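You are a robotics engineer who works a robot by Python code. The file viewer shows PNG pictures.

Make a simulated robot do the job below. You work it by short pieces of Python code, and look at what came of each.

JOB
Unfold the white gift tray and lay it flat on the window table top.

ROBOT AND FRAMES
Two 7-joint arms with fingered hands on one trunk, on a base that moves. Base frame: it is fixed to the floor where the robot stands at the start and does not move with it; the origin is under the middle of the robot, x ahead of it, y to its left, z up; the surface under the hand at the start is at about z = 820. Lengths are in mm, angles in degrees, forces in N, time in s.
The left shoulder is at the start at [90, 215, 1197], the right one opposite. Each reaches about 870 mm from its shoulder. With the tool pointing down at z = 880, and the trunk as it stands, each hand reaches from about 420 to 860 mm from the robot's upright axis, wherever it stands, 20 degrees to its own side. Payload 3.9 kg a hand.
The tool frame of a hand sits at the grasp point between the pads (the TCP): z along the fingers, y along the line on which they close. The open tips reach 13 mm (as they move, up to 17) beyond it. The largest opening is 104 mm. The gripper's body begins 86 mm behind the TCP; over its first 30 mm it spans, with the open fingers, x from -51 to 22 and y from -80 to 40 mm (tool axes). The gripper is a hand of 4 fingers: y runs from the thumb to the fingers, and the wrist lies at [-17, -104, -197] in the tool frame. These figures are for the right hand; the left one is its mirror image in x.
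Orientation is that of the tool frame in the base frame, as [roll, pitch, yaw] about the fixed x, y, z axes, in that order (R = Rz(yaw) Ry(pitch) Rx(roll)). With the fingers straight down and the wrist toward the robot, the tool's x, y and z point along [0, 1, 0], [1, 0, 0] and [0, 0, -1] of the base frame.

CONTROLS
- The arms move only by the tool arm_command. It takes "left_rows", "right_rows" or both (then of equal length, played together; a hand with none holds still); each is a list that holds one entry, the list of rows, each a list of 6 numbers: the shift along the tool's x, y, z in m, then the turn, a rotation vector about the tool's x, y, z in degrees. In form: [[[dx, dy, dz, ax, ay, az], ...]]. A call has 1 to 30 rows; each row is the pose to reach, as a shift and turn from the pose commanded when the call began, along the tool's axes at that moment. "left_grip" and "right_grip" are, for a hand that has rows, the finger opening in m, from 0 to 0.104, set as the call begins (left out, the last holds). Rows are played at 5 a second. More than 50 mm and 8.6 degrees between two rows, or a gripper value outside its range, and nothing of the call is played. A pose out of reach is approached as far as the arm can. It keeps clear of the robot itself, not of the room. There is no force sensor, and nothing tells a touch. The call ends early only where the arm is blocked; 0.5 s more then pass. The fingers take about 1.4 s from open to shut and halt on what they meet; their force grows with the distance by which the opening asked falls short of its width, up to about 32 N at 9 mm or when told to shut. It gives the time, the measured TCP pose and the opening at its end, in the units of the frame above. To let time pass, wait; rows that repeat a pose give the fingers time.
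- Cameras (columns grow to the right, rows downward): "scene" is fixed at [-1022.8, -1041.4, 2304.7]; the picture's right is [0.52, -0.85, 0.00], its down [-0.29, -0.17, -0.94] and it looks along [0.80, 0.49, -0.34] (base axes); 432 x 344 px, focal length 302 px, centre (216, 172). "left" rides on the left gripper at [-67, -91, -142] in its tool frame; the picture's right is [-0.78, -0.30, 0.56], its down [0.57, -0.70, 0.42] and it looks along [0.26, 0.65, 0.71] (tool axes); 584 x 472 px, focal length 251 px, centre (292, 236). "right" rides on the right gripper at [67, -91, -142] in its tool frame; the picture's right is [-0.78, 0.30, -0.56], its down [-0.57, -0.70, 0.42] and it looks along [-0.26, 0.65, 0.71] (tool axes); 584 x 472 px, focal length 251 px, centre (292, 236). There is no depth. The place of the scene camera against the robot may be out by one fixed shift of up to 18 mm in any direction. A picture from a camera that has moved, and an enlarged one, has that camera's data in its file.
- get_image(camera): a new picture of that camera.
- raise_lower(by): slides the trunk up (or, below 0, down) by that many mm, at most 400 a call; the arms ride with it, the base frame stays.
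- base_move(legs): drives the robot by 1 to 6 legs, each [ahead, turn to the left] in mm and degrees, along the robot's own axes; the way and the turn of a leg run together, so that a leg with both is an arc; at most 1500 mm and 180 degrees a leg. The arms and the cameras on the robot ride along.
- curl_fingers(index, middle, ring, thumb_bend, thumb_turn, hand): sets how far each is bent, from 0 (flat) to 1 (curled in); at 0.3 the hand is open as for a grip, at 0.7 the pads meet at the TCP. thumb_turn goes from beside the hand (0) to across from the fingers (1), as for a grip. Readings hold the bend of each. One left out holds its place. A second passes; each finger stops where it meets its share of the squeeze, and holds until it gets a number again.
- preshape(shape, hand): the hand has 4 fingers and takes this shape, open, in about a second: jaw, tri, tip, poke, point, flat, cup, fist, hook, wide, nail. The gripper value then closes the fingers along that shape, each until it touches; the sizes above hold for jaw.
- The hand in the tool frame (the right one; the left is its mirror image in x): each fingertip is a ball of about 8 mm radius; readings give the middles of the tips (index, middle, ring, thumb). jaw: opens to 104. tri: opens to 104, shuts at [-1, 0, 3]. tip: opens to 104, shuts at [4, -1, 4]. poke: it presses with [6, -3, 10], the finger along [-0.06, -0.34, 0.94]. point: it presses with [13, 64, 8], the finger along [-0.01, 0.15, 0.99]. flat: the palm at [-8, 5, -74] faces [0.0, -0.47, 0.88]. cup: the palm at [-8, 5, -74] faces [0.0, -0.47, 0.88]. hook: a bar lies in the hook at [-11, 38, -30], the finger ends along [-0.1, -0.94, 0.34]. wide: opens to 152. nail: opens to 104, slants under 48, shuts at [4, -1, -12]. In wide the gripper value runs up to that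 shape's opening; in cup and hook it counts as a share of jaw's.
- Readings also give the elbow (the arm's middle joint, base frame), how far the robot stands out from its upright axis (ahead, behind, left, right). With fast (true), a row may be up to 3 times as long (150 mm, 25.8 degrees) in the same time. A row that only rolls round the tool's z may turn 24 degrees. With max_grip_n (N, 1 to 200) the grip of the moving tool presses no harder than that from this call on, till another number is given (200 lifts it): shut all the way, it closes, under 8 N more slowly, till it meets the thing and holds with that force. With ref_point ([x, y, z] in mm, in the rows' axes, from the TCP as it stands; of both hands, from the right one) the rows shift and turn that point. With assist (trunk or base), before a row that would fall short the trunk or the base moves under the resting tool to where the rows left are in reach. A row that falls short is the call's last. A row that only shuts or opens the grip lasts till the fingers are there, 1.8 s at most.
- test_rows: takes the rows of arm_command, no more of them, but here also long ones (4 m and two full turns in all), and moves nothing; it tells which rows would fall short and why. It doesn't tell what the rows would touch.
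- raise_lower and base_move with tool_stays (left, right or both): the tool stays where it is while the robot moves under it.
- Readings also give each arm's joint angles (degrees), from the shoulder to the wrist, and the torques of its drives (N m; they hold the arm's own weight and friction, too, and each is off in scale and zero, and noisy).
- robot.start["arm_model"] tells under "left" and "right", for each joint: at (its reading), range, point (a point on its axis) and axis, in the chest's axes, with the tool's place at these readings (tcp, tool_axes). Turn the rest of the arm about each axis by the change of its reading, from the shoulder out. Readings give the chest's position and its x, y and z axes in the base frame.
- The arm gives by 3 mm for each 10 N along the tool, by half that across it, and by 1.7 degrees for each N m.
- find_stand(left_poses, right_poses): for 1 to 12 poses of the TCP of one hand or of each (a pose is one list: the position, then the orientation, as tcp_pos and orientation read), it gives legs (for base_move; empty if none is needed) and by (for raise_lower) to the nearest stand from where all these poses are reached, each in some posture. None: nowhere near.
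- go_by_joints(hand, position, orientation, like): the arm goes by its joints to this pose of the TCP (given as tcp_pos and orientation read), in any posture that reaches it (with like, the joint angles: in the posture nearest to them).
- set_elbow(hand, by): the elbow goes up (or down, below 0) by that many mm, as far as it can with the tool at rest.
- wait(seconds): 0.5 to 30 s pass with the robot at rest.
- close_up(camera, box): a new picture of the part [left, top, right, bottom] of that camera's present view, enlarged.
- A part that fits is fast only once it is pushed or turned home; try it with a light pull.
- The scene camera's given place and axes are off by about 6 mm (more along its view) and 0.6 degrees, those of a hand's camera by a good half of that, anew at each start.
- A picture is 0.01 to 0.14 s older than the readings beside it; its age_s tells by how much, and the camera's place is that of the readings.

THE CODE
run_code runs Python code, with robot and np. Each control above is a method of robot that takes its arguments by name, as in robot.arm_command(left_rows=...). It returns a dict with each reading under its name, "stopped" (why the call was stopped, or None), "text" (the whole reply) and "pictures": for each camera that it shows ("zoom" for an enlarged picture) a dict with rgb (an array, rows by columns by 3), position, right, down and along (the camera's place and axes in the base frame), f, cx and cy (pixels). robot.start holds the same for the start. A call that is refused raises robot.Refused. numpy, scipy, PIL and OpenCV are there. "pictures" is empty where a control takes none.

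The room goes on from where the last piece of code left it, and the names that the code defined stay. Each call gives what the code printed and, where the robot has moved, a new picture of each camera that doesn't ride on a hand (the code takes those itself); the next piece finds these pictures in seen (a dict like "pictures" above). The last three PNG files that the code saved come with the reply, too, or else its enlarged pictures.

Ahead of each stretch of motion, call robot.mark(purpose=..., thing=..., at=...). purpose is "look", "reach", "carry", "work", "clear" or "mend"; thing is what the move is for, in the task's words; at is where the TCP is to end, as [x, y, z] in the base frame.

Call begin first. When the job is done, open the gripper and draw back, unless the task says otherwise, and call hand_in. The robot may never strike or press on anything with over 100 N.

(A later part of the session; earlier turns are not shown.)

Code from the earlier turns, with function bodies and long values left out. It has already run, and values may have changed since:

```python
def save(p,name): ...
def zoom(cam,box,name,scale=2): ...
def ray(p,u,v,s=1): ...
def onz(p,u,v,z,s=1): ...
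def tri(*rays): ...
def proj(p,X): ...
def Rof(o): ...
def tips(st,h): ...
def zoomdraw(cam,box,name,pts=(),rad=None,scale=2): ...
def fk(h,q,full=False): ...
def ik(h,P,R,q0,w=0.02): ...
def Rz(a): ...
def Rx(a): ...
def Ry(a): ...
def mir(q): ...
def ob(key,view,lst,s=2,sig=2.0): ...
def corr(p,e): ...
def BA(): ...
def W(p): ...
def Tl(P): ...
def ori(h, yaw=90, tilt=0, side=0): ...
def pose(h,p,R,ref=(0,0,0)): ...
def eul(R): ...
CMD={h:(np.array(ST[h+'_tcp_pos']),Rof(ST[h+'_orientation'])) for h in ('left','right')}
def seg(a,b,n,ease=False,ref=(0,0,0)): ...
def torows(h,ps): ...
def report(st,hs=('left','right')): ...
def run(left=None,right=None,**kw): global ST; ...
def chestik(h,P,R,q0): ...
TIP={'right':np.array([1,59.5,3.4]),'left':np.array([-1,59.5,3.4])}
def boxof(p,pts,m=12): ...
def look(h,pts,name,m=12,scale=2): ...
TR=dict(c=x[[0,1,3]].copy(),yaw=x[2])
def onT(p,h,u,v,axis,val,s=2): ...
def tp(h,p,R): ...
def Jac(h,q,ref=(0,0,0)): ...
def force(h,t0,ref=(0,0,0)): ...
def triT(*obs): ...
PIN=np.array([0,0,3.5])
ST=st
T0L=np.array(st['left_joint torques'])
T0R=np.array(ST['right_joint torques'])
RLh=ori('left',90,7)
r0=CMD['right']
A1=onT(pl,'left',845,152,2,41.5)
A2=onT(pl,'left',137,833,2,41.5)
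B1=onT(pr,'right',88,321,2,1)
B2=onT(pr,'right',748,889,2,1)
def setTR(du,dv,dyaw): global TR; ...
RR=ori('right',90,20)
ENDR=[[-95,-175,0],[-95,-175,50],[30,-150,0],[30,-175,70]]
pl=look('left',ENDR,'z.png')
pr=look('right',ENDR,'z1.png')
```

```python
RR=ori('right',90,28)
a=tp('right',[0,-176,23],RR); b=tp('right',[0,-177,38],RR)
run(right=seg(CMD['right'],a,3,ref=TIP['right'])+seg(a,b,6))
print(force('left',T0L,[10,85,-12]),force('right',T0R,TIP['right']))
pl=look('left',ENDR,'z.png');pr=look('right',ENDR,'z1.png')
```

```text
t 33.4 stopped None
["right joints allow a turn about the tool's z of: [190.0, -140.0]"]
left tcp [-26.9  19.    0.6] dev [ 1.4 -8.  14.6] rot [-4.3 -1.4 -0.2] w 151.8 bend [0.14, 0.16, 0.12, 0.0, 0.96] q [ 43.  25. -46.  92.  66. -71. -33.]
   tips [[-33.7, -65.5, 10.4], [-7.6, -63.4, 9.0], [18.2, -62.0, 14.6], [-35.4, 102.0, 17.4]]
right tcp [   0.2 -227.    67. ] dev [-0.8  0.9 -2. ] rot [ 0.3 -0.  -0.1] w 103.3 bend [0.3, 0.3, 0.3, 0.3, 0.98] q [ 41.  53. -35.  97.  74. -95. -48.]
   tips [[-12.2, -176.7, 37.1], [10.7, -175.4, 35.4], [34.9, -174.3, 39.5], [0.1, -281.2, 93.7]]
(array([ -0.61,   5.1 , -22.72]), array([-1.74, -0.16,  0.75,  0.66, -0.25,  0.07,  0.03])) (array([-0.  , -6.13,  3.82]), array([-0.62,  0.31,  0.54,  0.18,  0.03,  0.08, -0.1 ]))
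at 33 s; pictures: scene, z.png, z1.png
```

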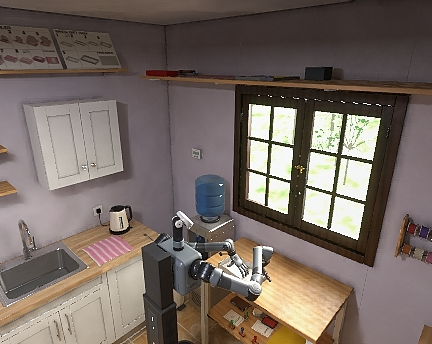

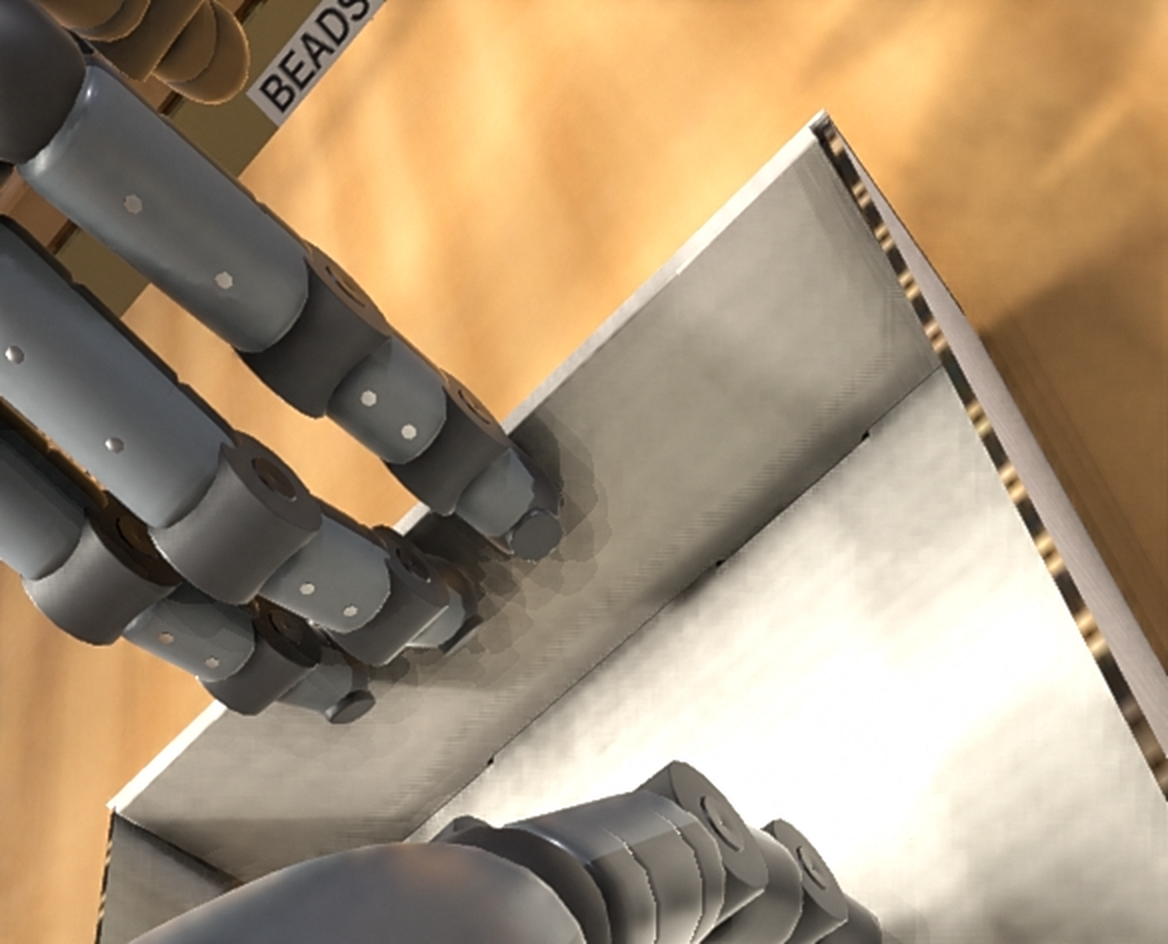

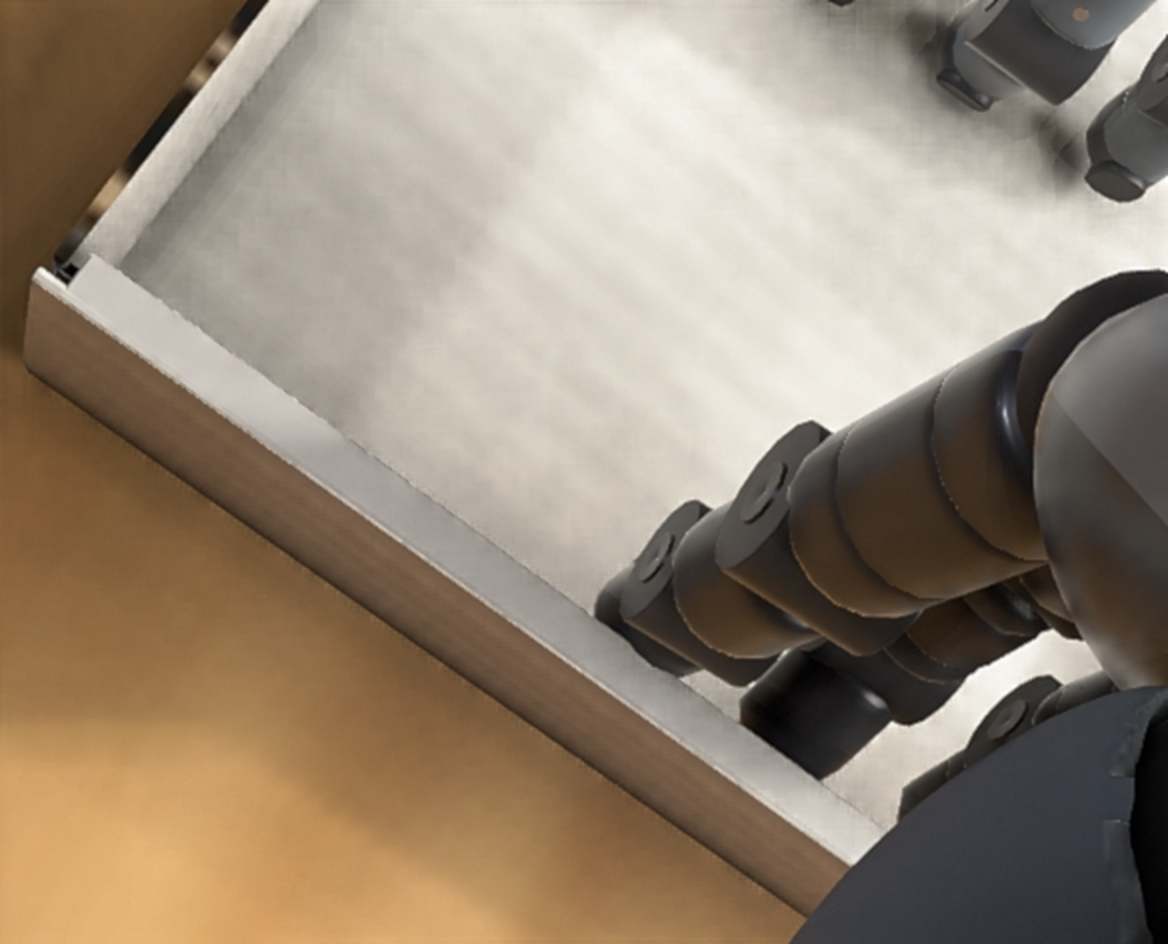

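```python
print(triT((pl,'left',822,110),(pr,'right',34,272)))
A1=onT(pl,'left',822,110,2,41.5);A2=onT(pl,'left',107,802,2,41.5);print(A1,A2,np.degrees(np.arctan2(*(A2-A1)[[1,0]])))
B1=onT(pr,'right',23,361,2,1);B2=onT(pr,'right',806,917,2,1);print(B1,B2,np.degrees(np.arctan2(*(B2-B1)[[1,0]])))
look('right',[[-40,-90,0],[-40,-50,40],[30,-50,0],[30,-90,30]],'z1.png',m=5)
look('left',[[-95,-190,44],[-25,-182,0]],'z2.png',m=4)
```

```text
(array([ -90.82, -187.48,   43.27]), [0.7, 0.7])
[ -89.92 -192.17   41.5 ] [  95.04 -193.39   41.5 ] -0.379736552926628
[ -91.63 -186.79    1.  ] [  39.4  -186.83    1.  ] -0.0198640985640126
at 33 s; pictures: z1.png, z2.png
```

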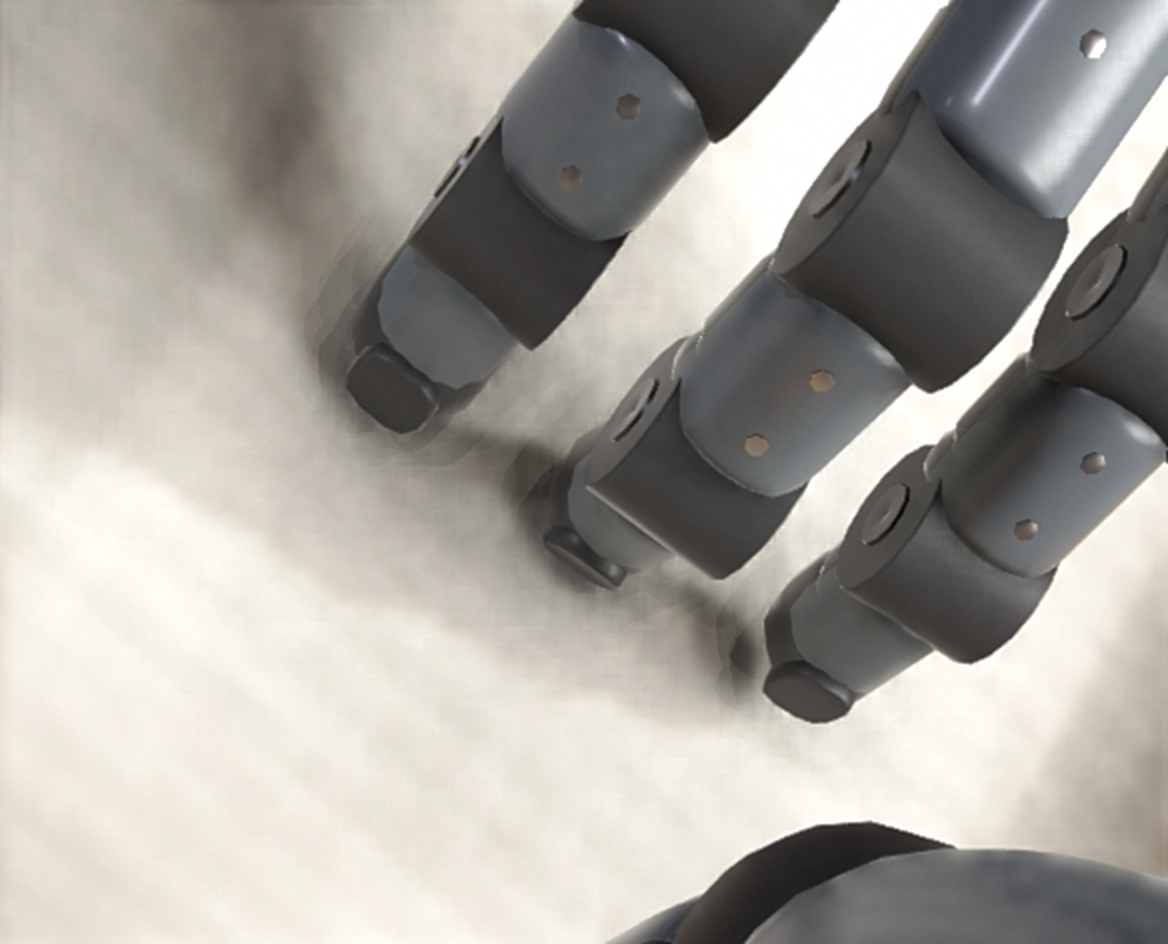

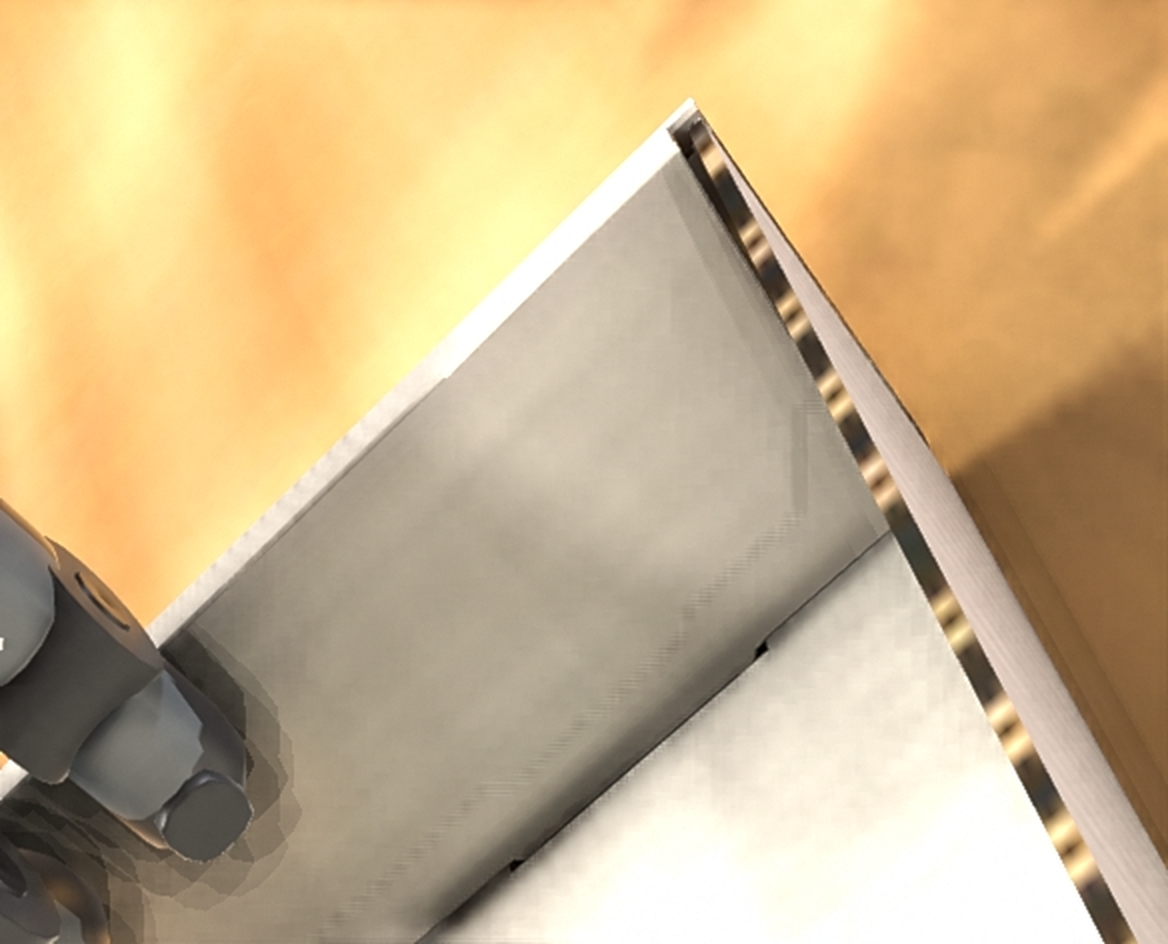

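```python
setTR(0.5,-15.3,0)
RP=ori('right',90,-15,6)
pin=pose('right',[-2,-168.8,29],RP,PIN)
robot.mark(purpose='reach',thing='right end wall of the white gift tray',at=pin[0].round().tolist())
l0=CMD['left']; pl0=Tl(l0[0])
l1=pose('left',[pl0[0],pl0[1]-8,8],ori('left',90,4)); l2=pose('left',[-10,-24,14],ori('left',90,4)); l3=pose('left',[-10,-26,0],ori('left',90,4))
r0=CMD['right']; r1=tp('right',[0,-148,36],ori('right',90,20))
run(left=[l0]+seg(l0,l1,2)+seg(l1,l2,4,True)+seg(l2,l3,2),right=seg(r0,r1,2)+seg(r1,pin,7,True),right_grip=0.04)
T0R=np.array(ST['right_joint torques'])
pl=look('left',ENDR,'z.png');pr=look('right',ENDR,'z1.png')
```

```text
{'c': array([ 711.42, -244.53,  818.73]), 'yaw': np.float64(-17.90281963951459)}
t 36.4 stopped None
["left joints allow a turn about the tool's z of: [40.0, -120.0]", "right joints allow a turn about the tool's z of: [220.0, -110.0]"]
left tcp [ -9.7 -25.2   2.8] dev [0.3 0.8 2.8] rot [-1.  -0.3 -0.3] w 151.3 bend [0.14, 0.15, 0.12, 0.0, 0.96] q [ 52.  15. -49.  77.  69. -71. -39.]
   tips [[-25.1, -108.5, 12.2], [0.9, -109.2, 10.8], [26.8, -110.5, 15.7], [-9.2, 58.1, 20.1]]
right tcp [  -2.7 -169.7   31. ] dev [-1.  -0.  -1.4] rot [ 0.   0.1 -0.1] w 39.8 bend [0.55, 0.55, 0.54, 0.55, 1.0] q [ 32.  45. -17.  78. 102. -90. -70.]
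   tips [[-11.7, -142.2, 34.9], [7.3, -141.6, 33.8], [29.8, -141.1, 35.2], [-3.4, -197.1, 20.7]]
at 36 s; pictures: scene, z.png, z1.png
```

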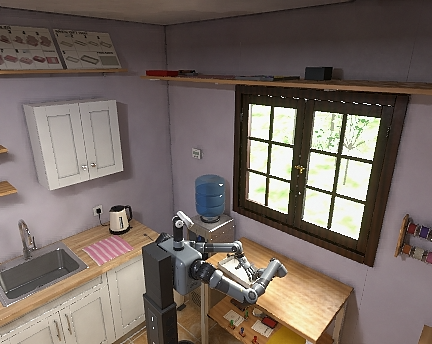

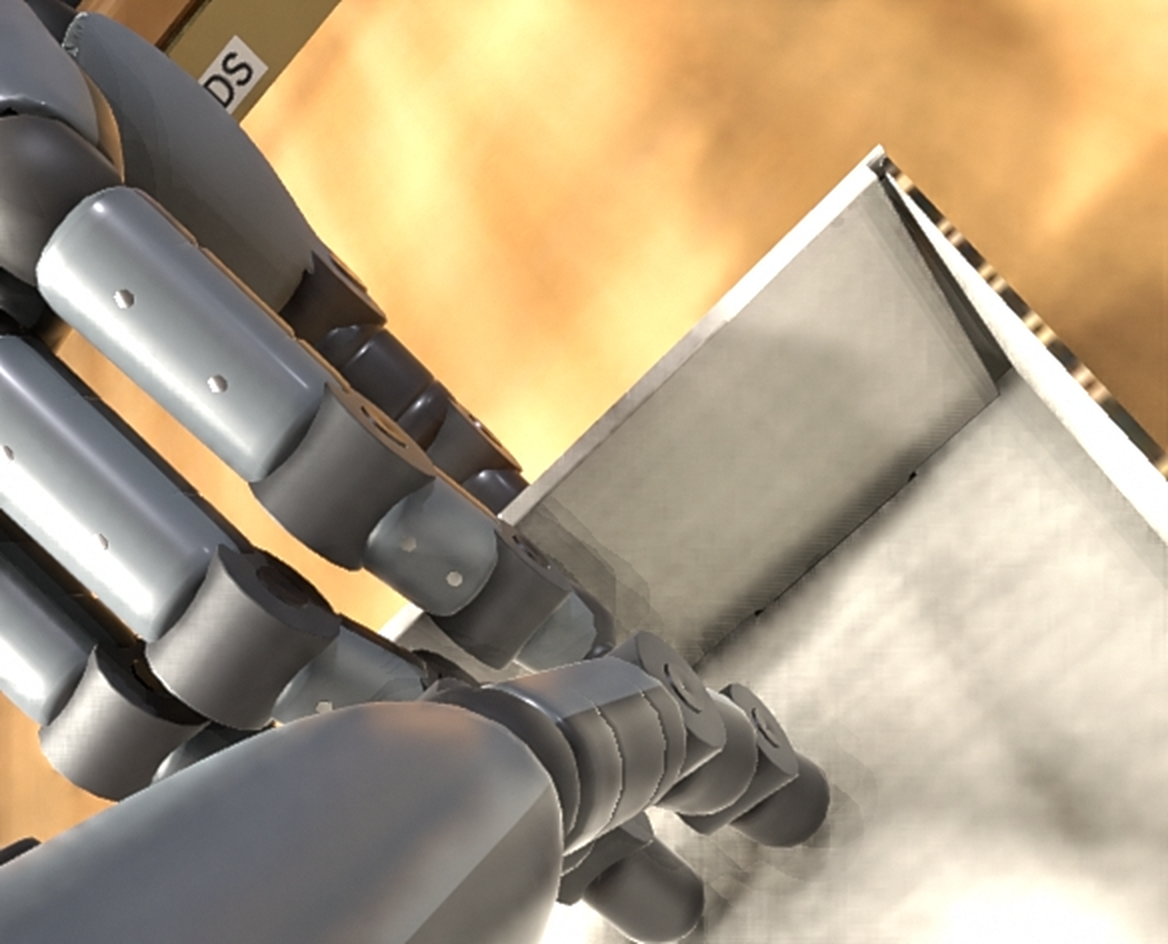

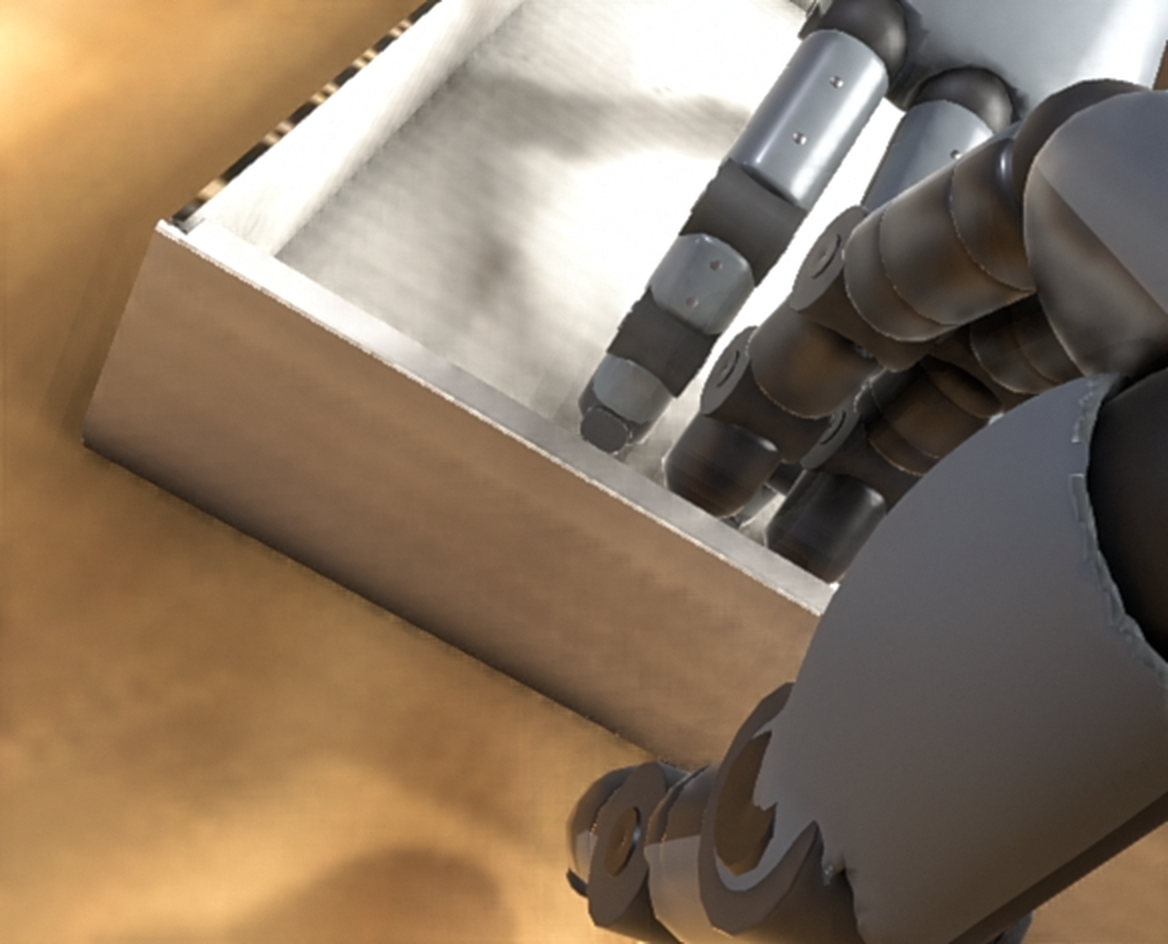

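```python
print(triT((pl,'left',879,145),(pr,'right',157,227)))
B1=onT(pr,'right',83,441,2,1);B2=onT(pr,'right',660,755,2,1);print(B1,B2,np.degrees(np.arctan2(*(B2-B1)[[1,0]])))
off=(B2[1]+171.8)
print(off)
pin=pose('right',[-2,-168.8+np.clip(off,-6,6),30],RP,PIN)
robot.mark(purpose='work',thing='inner wall at the right end of the white gift tray',at=(pin[0]+[0,0,20]).round().tolist())
run(left=seg(CMD['left'],pose('left',[-12,-16,-21],ori('left',90,10,2)),7),right=[pin]*7,right_grip=0.0,max_grip_n=25)
print(force('left',T0L,[10,85,-12]),force('right',T0R))
pl=look('left',ENDR,'z.png');pr=look('right',ENDR,'z1.png')
```

```text
(array([ -92.63, -167.45,   43.27]), [0.6, 0.6])
[ -92.78 -166.08    1.  ] [   3.46 -166.31    1.  ] -0.13289624735271735
5.491892663716811
t 38.5 stopped None
["left joints allow a turn about the tool's z of: [40.0, -120.0]", "right joints allow a turn about the tool's z of: [220.0, -110.0]"]
left tcp [ -8.8 -22.3   0.6] dev [ 3.2 -6.3 21.6] rot [-6.1 -1.2  0.1] w 152.0 bend [0.13, 0.13, 0.12, 0.0, 0.96] q [ 50.  16. -50.  80.  66. -70. -38.]
   tips [[-24.8, -106.7, 9.8], [1.4, -111.3, 11.5], [27.5, -107.6, 14.0], [-9.8, 60.8, 19.2]]
right tcp [  -5.6 -165.    33.4] dev [-3.9 -0.8  0. ] rot [-0.2 -0.1  0.1] w 1.4 bend [0.71, 0.71, 0.7, 0.67, 1.0] q [ 32.  45. -17.  78. 102. -89. -69.]
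   tips [[-12.8, -159.2, 33.1], [4.7, -158.3, 29.8], [23.7, -157.8, 31.3], [-5.5, -176.4, 27.2]]
(array([ -0.51,  -2.27, -30.44]), array([-0.81, -1.14,  0.91,  0.36, -0.44, -0.18, -0.1 ])) (array([-0.22,  1.43,  3.43]), array([-0.1 ,  0.29, -0.19, -0.02,  0.05,  0.07,  0.15]))
at 38 s; pictures: scene, z.png, z1.png
```

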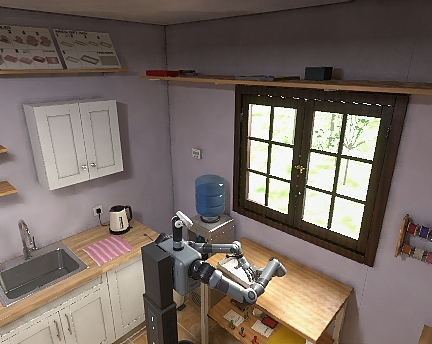

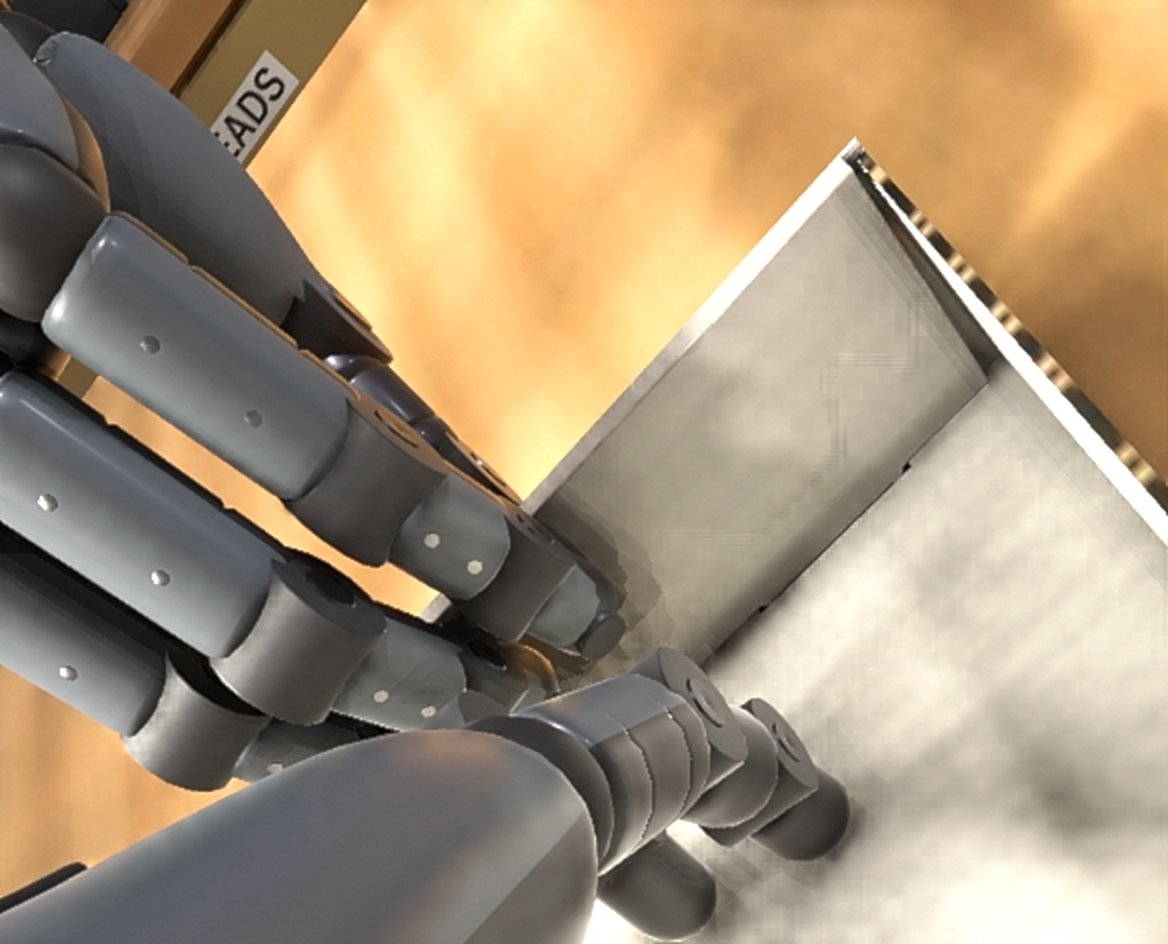

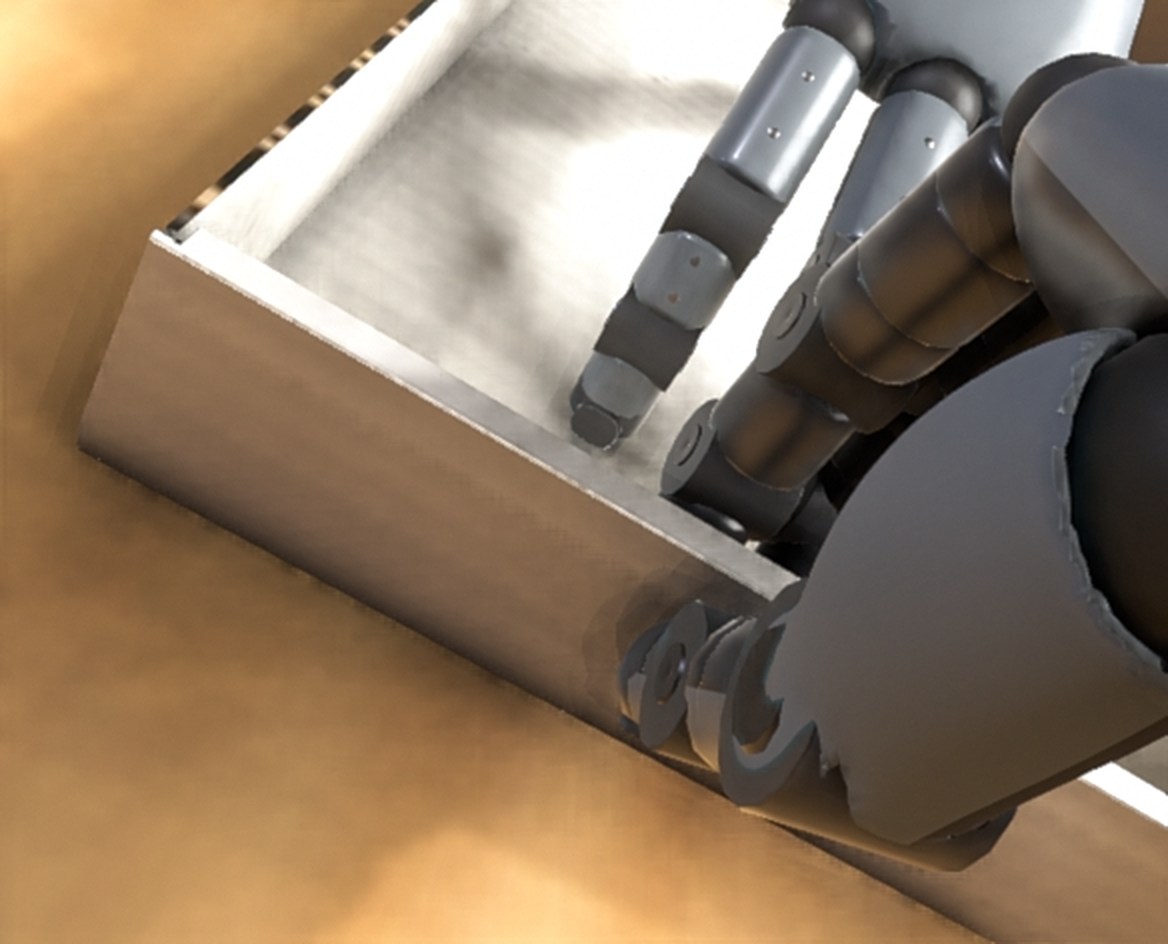

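```python
def sh(h,d,base=None):
    P,R=base or CMD[h]; return (P+Rz(TR['yaw'])@np.array(d,float),R)
run(right=seg(CMD['right'],sh('right',[0,0,14]),6))
print(force('left',T0L,[10,85,-12]),force('right',T0R))
pl=look('left',ENDR,'z.png');pr=look('right',ENDR,'z1.png')
```

```text
t 40.1 stopped None
["right joints allow a turn about the tool's z of: [220.0, -110.0]"]
left tcp [ -8.9 -25.3   1.2] dev [ 3.1 -9.3 22.2] rot [-6.6 -1.2 -0.3] w 152.0 bend [0.15, 0.15, 0.12, 0.0, 0.96] q [ 50.  16. -50.  80.  66. -69. -38.]
   tips [[-24.6, -106.5, 9.5], [0.9, -111.0, 11.1], [26.8, -110.8, 15.4], [-9.2, 57.9, 19.1]]
right tcp [  -5.  -164.9   41. ] dev [-3.3 -0.7 -6.4] rot [-0.1  0.2  0.1] w 0.1 bend [0.71, 0.7, 0.7, 0.67, 1.0] q [ 32.  45. -16.  80. 102. -90. -68.]
   tips [[-12.2, -159.1, 40.7], [5.3, -158.2, 37.3], [24.3, -157.7, 38.8], [-4.1, -176.6, 35.5]]
(array([  1.1 ,   0.83, -34.41]), array([-0.49, -0.82,  0.18,  0.6 , -0.5 , -0.15, -0.06])) (array([ 0.09, -0.29, 22.77]), array([-2.  ,  0.13,  2.4 , -1.37,  0.69,  0.29,  0.16]))
at 40 s; pictures: scene, z.png, z1.png
```

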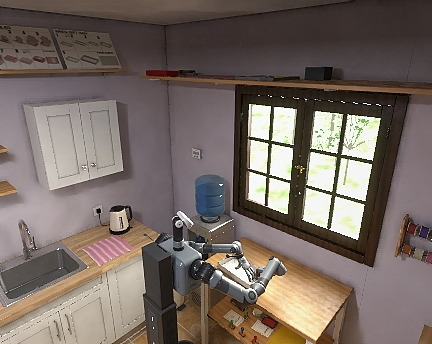

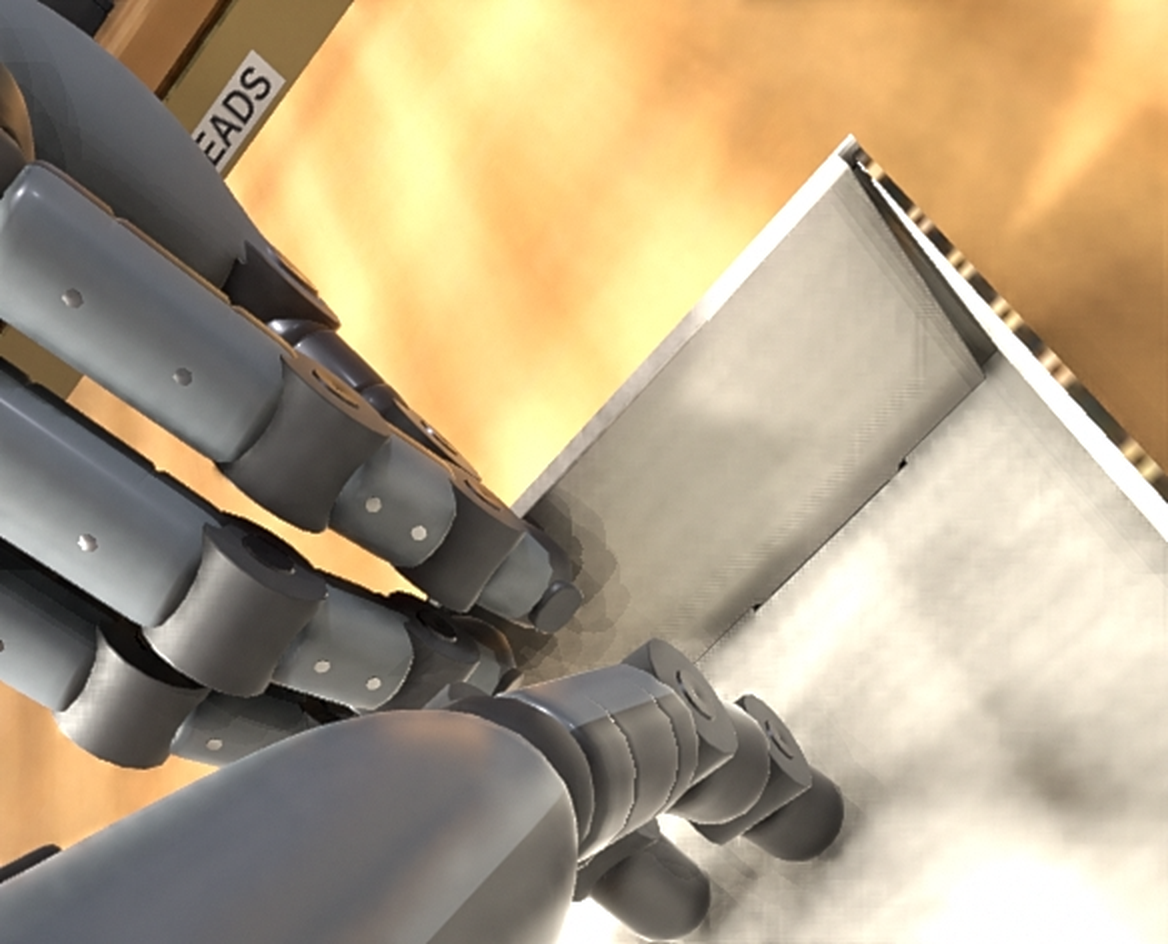

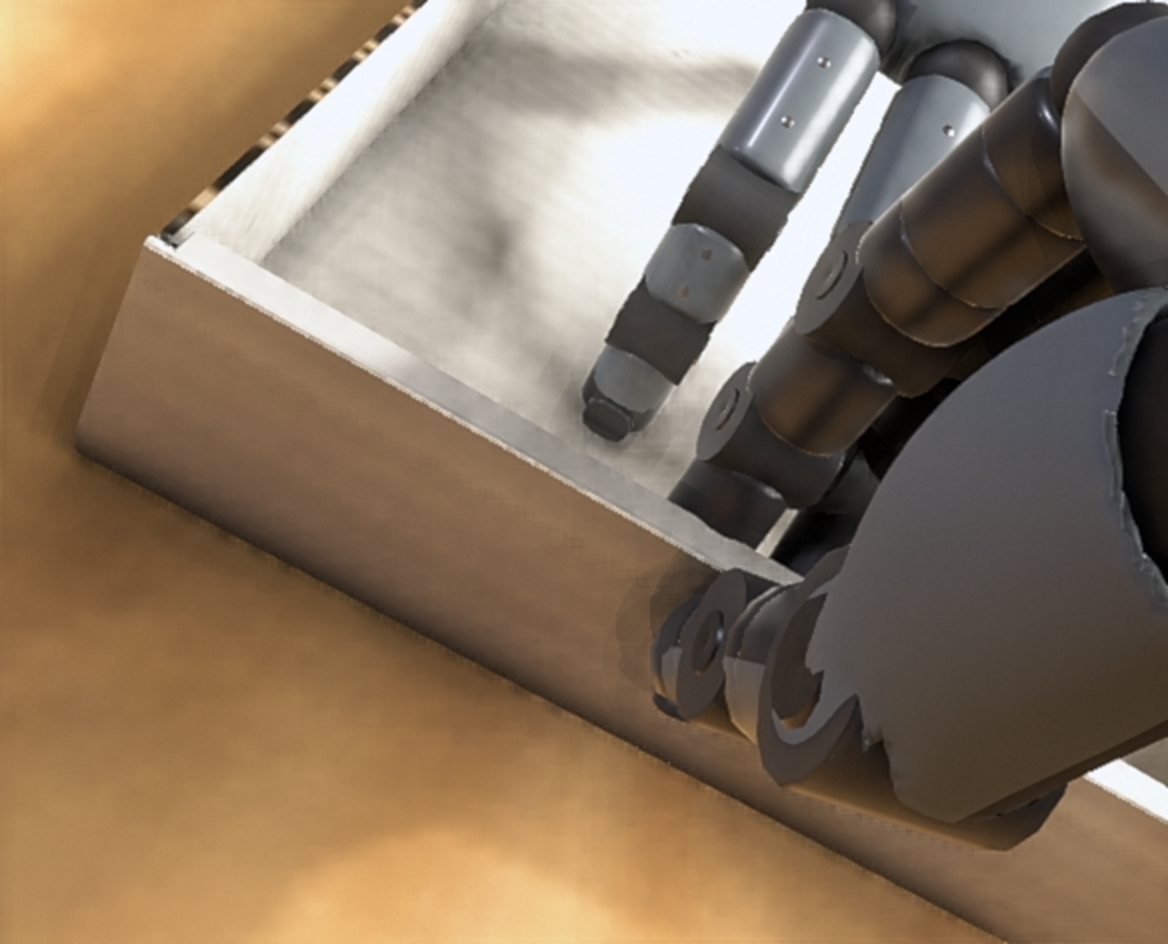

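```python
look('left',[[-92,-168,0],[-55,-160,8]],'z.png',m=4);look('left',[[-95,-172,44],[-80,-162,35]],'z1.png',m=4);look('right',[[-95,-172,44],[-80,-162,35]],'z2.png',m=6)
print(ST['text'])
```

```text
time_s: 40.1
left_tcp_pos: [695.2, -265.9, 819.9]
left_orientation: [-176.6, -3.2, -18.3]
left_width: 152.0
left_shape: wide
left_bend: [0.15, 0.15, 0.12, 0.0, 0.96]
left_fingertips: [[-14.7, 80.6, -14.0], [10.9, 84.9, -14.4], [37.0, 84.4, -17.2], [0.1, -84.1, -13.0]]
left_joint angles: [50.5, 16.3, -49.7, 79.9, 66.5, -69.4, -38.1]
left_joint torques: [-0.06, 5.46, -6.53, -5.68, -2.71, -4.33, -0.48]
left_elbow: [552.9, 122.9, 1011.2]
right_tcp_pos: [656.0, -399.9, 859.7]
right_orientation: [165.0, -6.0, 163.7]
right_width: 0.1
right_shape: jaw
right_bend: [0.71, 0.7, 0.7, 0.67, 1.0]
right_fingertips: [[7.0, 5.5, 2.5], [-10.8, 5.5, 4.1], [-29.5, 6.4, 0.8], [-1.1, -12.7, 2.2]]
right_joint angles: [32.2, 45.2, -16.4, 79.5, 102.0, -89.7, -67.7]
right_joint torques: [20.73, 9.13, 19.42, 7.25, 3.83, 0.97, 0.78]
right_elbow: [303.9, -481.7, 1017.6]
right joints allow a turn about the tool's z of: [220.0, -110.0]
trunk travel left (down, up): [-625.0, 315.0]
robot x, y, heading: [175.3, -21.9, -15.6]
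stands out: [639.0, 244.0, 320.0, 481.0]
chest position: [176.3, -23.8, 1172.1]
chest axes: [[0.9629, -0.27, 0.0016], [0.27, 0.9629, -0.0002], [-0.0015, 0.0006, 1.0]]
at 40 s; pictures: z.png, z1.png, z2.png
```

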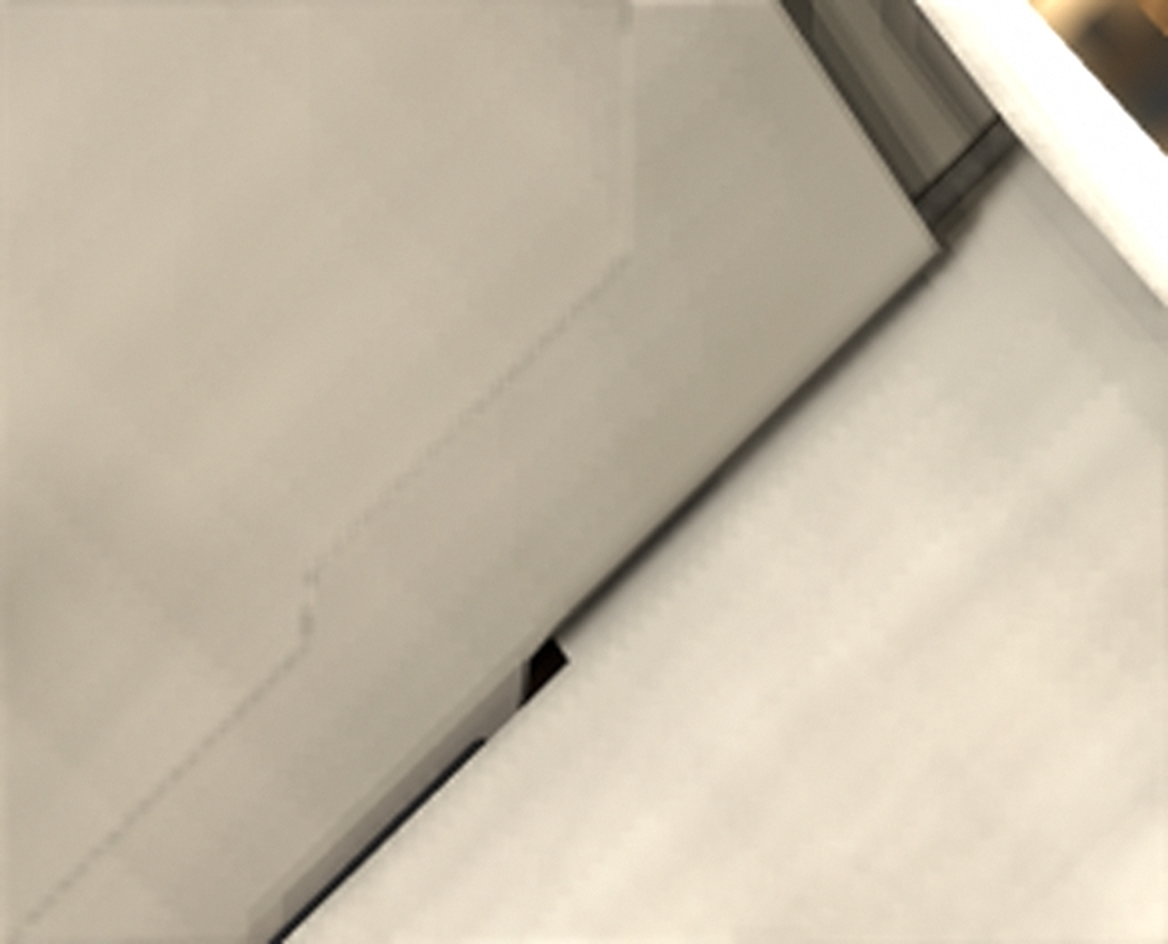

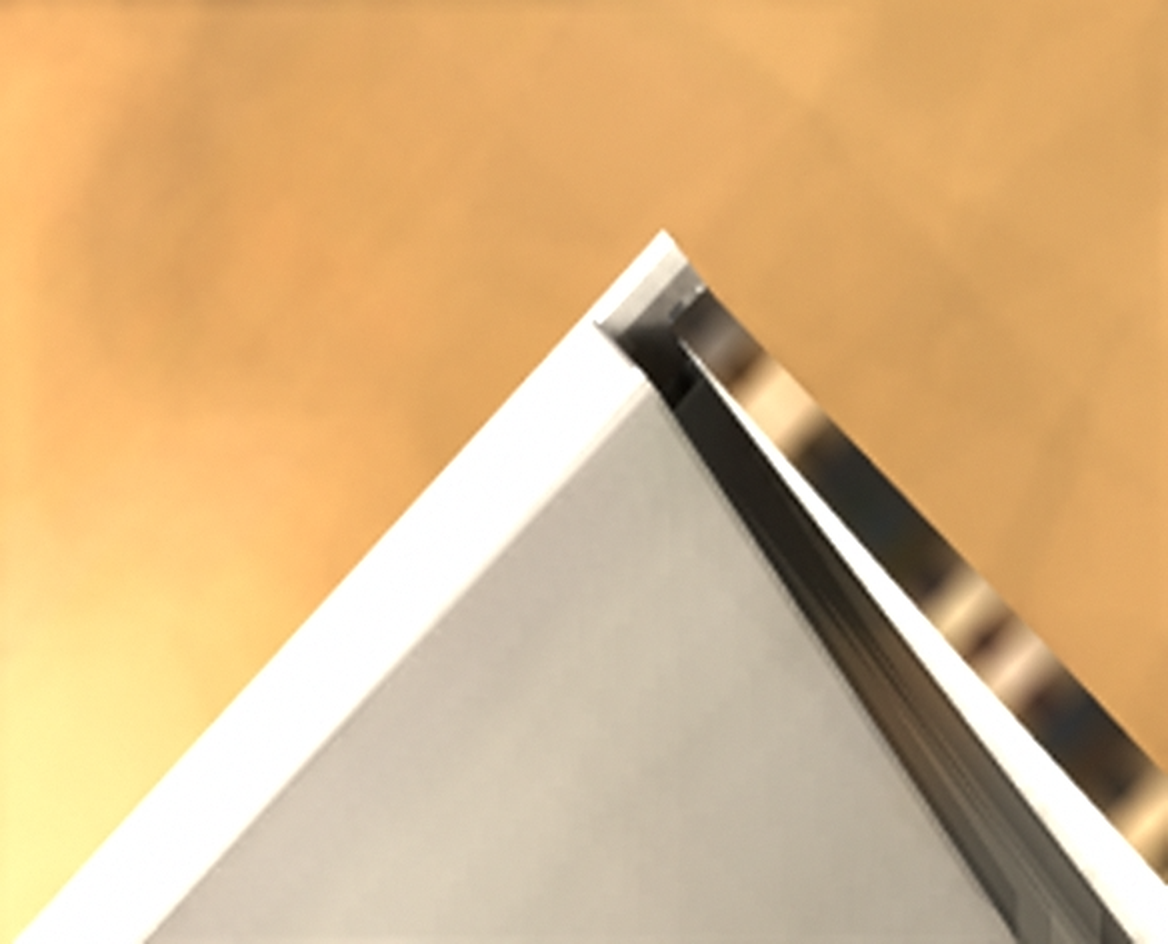

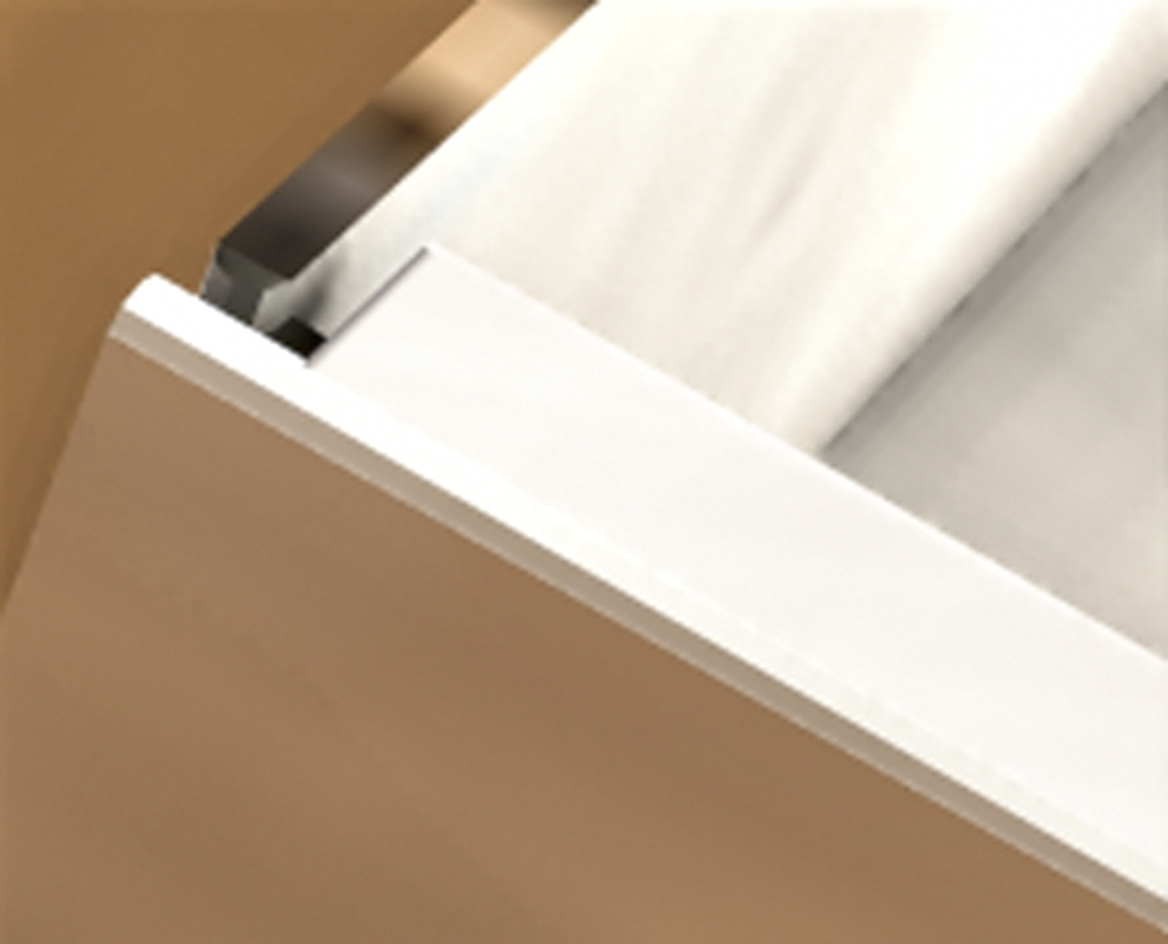

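```python
def tabzoom(name,h='left'):
    return look(h,[[-92,-168,0],[-55,-160,8]],name,m=4)
K={}; K['t40']=tabzoom('t40.png'); K['c40']=look('left',[[-95,-172,44],[-80,-162,35]],'c40.png',m=4)
r0=CMD['right']
run(right=[r0]*3+seg(r0,sh('right',[0,0,5]),4),left=seg(CMD['left'],sh('left',[0,1,-3]),3),right_grip=0.0,max_grip_n=200)
print(force('left',T0L,[10,85,-12]),force('right',T0R))
pl=look('left',ENDR,'z.png');pr=look('right',ENDR,'z1.png');K['t42']=tabzoom('z2.png')
```

```text
t 41.9 stopped None
["left joints allow a turn about the tool's z of: [40.0, -120.0]", "right joints allow a turn about the tool's z of: [220.0, -110.0]"]
left tcp [ -7.7 -23.9  -0.7] dev [ 4.3 -8.9 23.3] rot [-7.3 -1.4 -0.5] w 151.2 bend [0.14, 0.14, 0.12, 0.0, 0.96] q [ 50.  16. -50.  80.  67. -69. -39.]
   tips [[-23.6, -107.9, 7.8], [2.2, -111.0, 11.0], [27.7, -109.3, 14.6], [-7.9, 59.5, 16.2]]
right tcp [  -4.8 -164.1   42.3] dev [ -3.2   0.1 -10.1] rot [-0.1  0.2  0.1] w 0.1 bend [0.71, 0.71, 0.7, 0.68, 1.0] q [ 32.  45. -16.  80. 102. -90. -67.]
   tips [[-12.6, -158.8, 41.6], [5.5, -157.4, 38.6], [24.4, -156.9, 40.1], [-4.0, -175.8, 36.8]]
(array([  1.59,  -0.21, -38.77]), array([ 0.02, -1.19,  0.24,  0.3 , -0.49, -0.23, -0.13])) (array([-0.55,  0.56, 29.95]), array([-2.65, -0.05,  3.32, -1.64,  0.83,  0.34,  0.17]))
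at 42 s; pictures: scene, z.png, z1.png, z2.png
```

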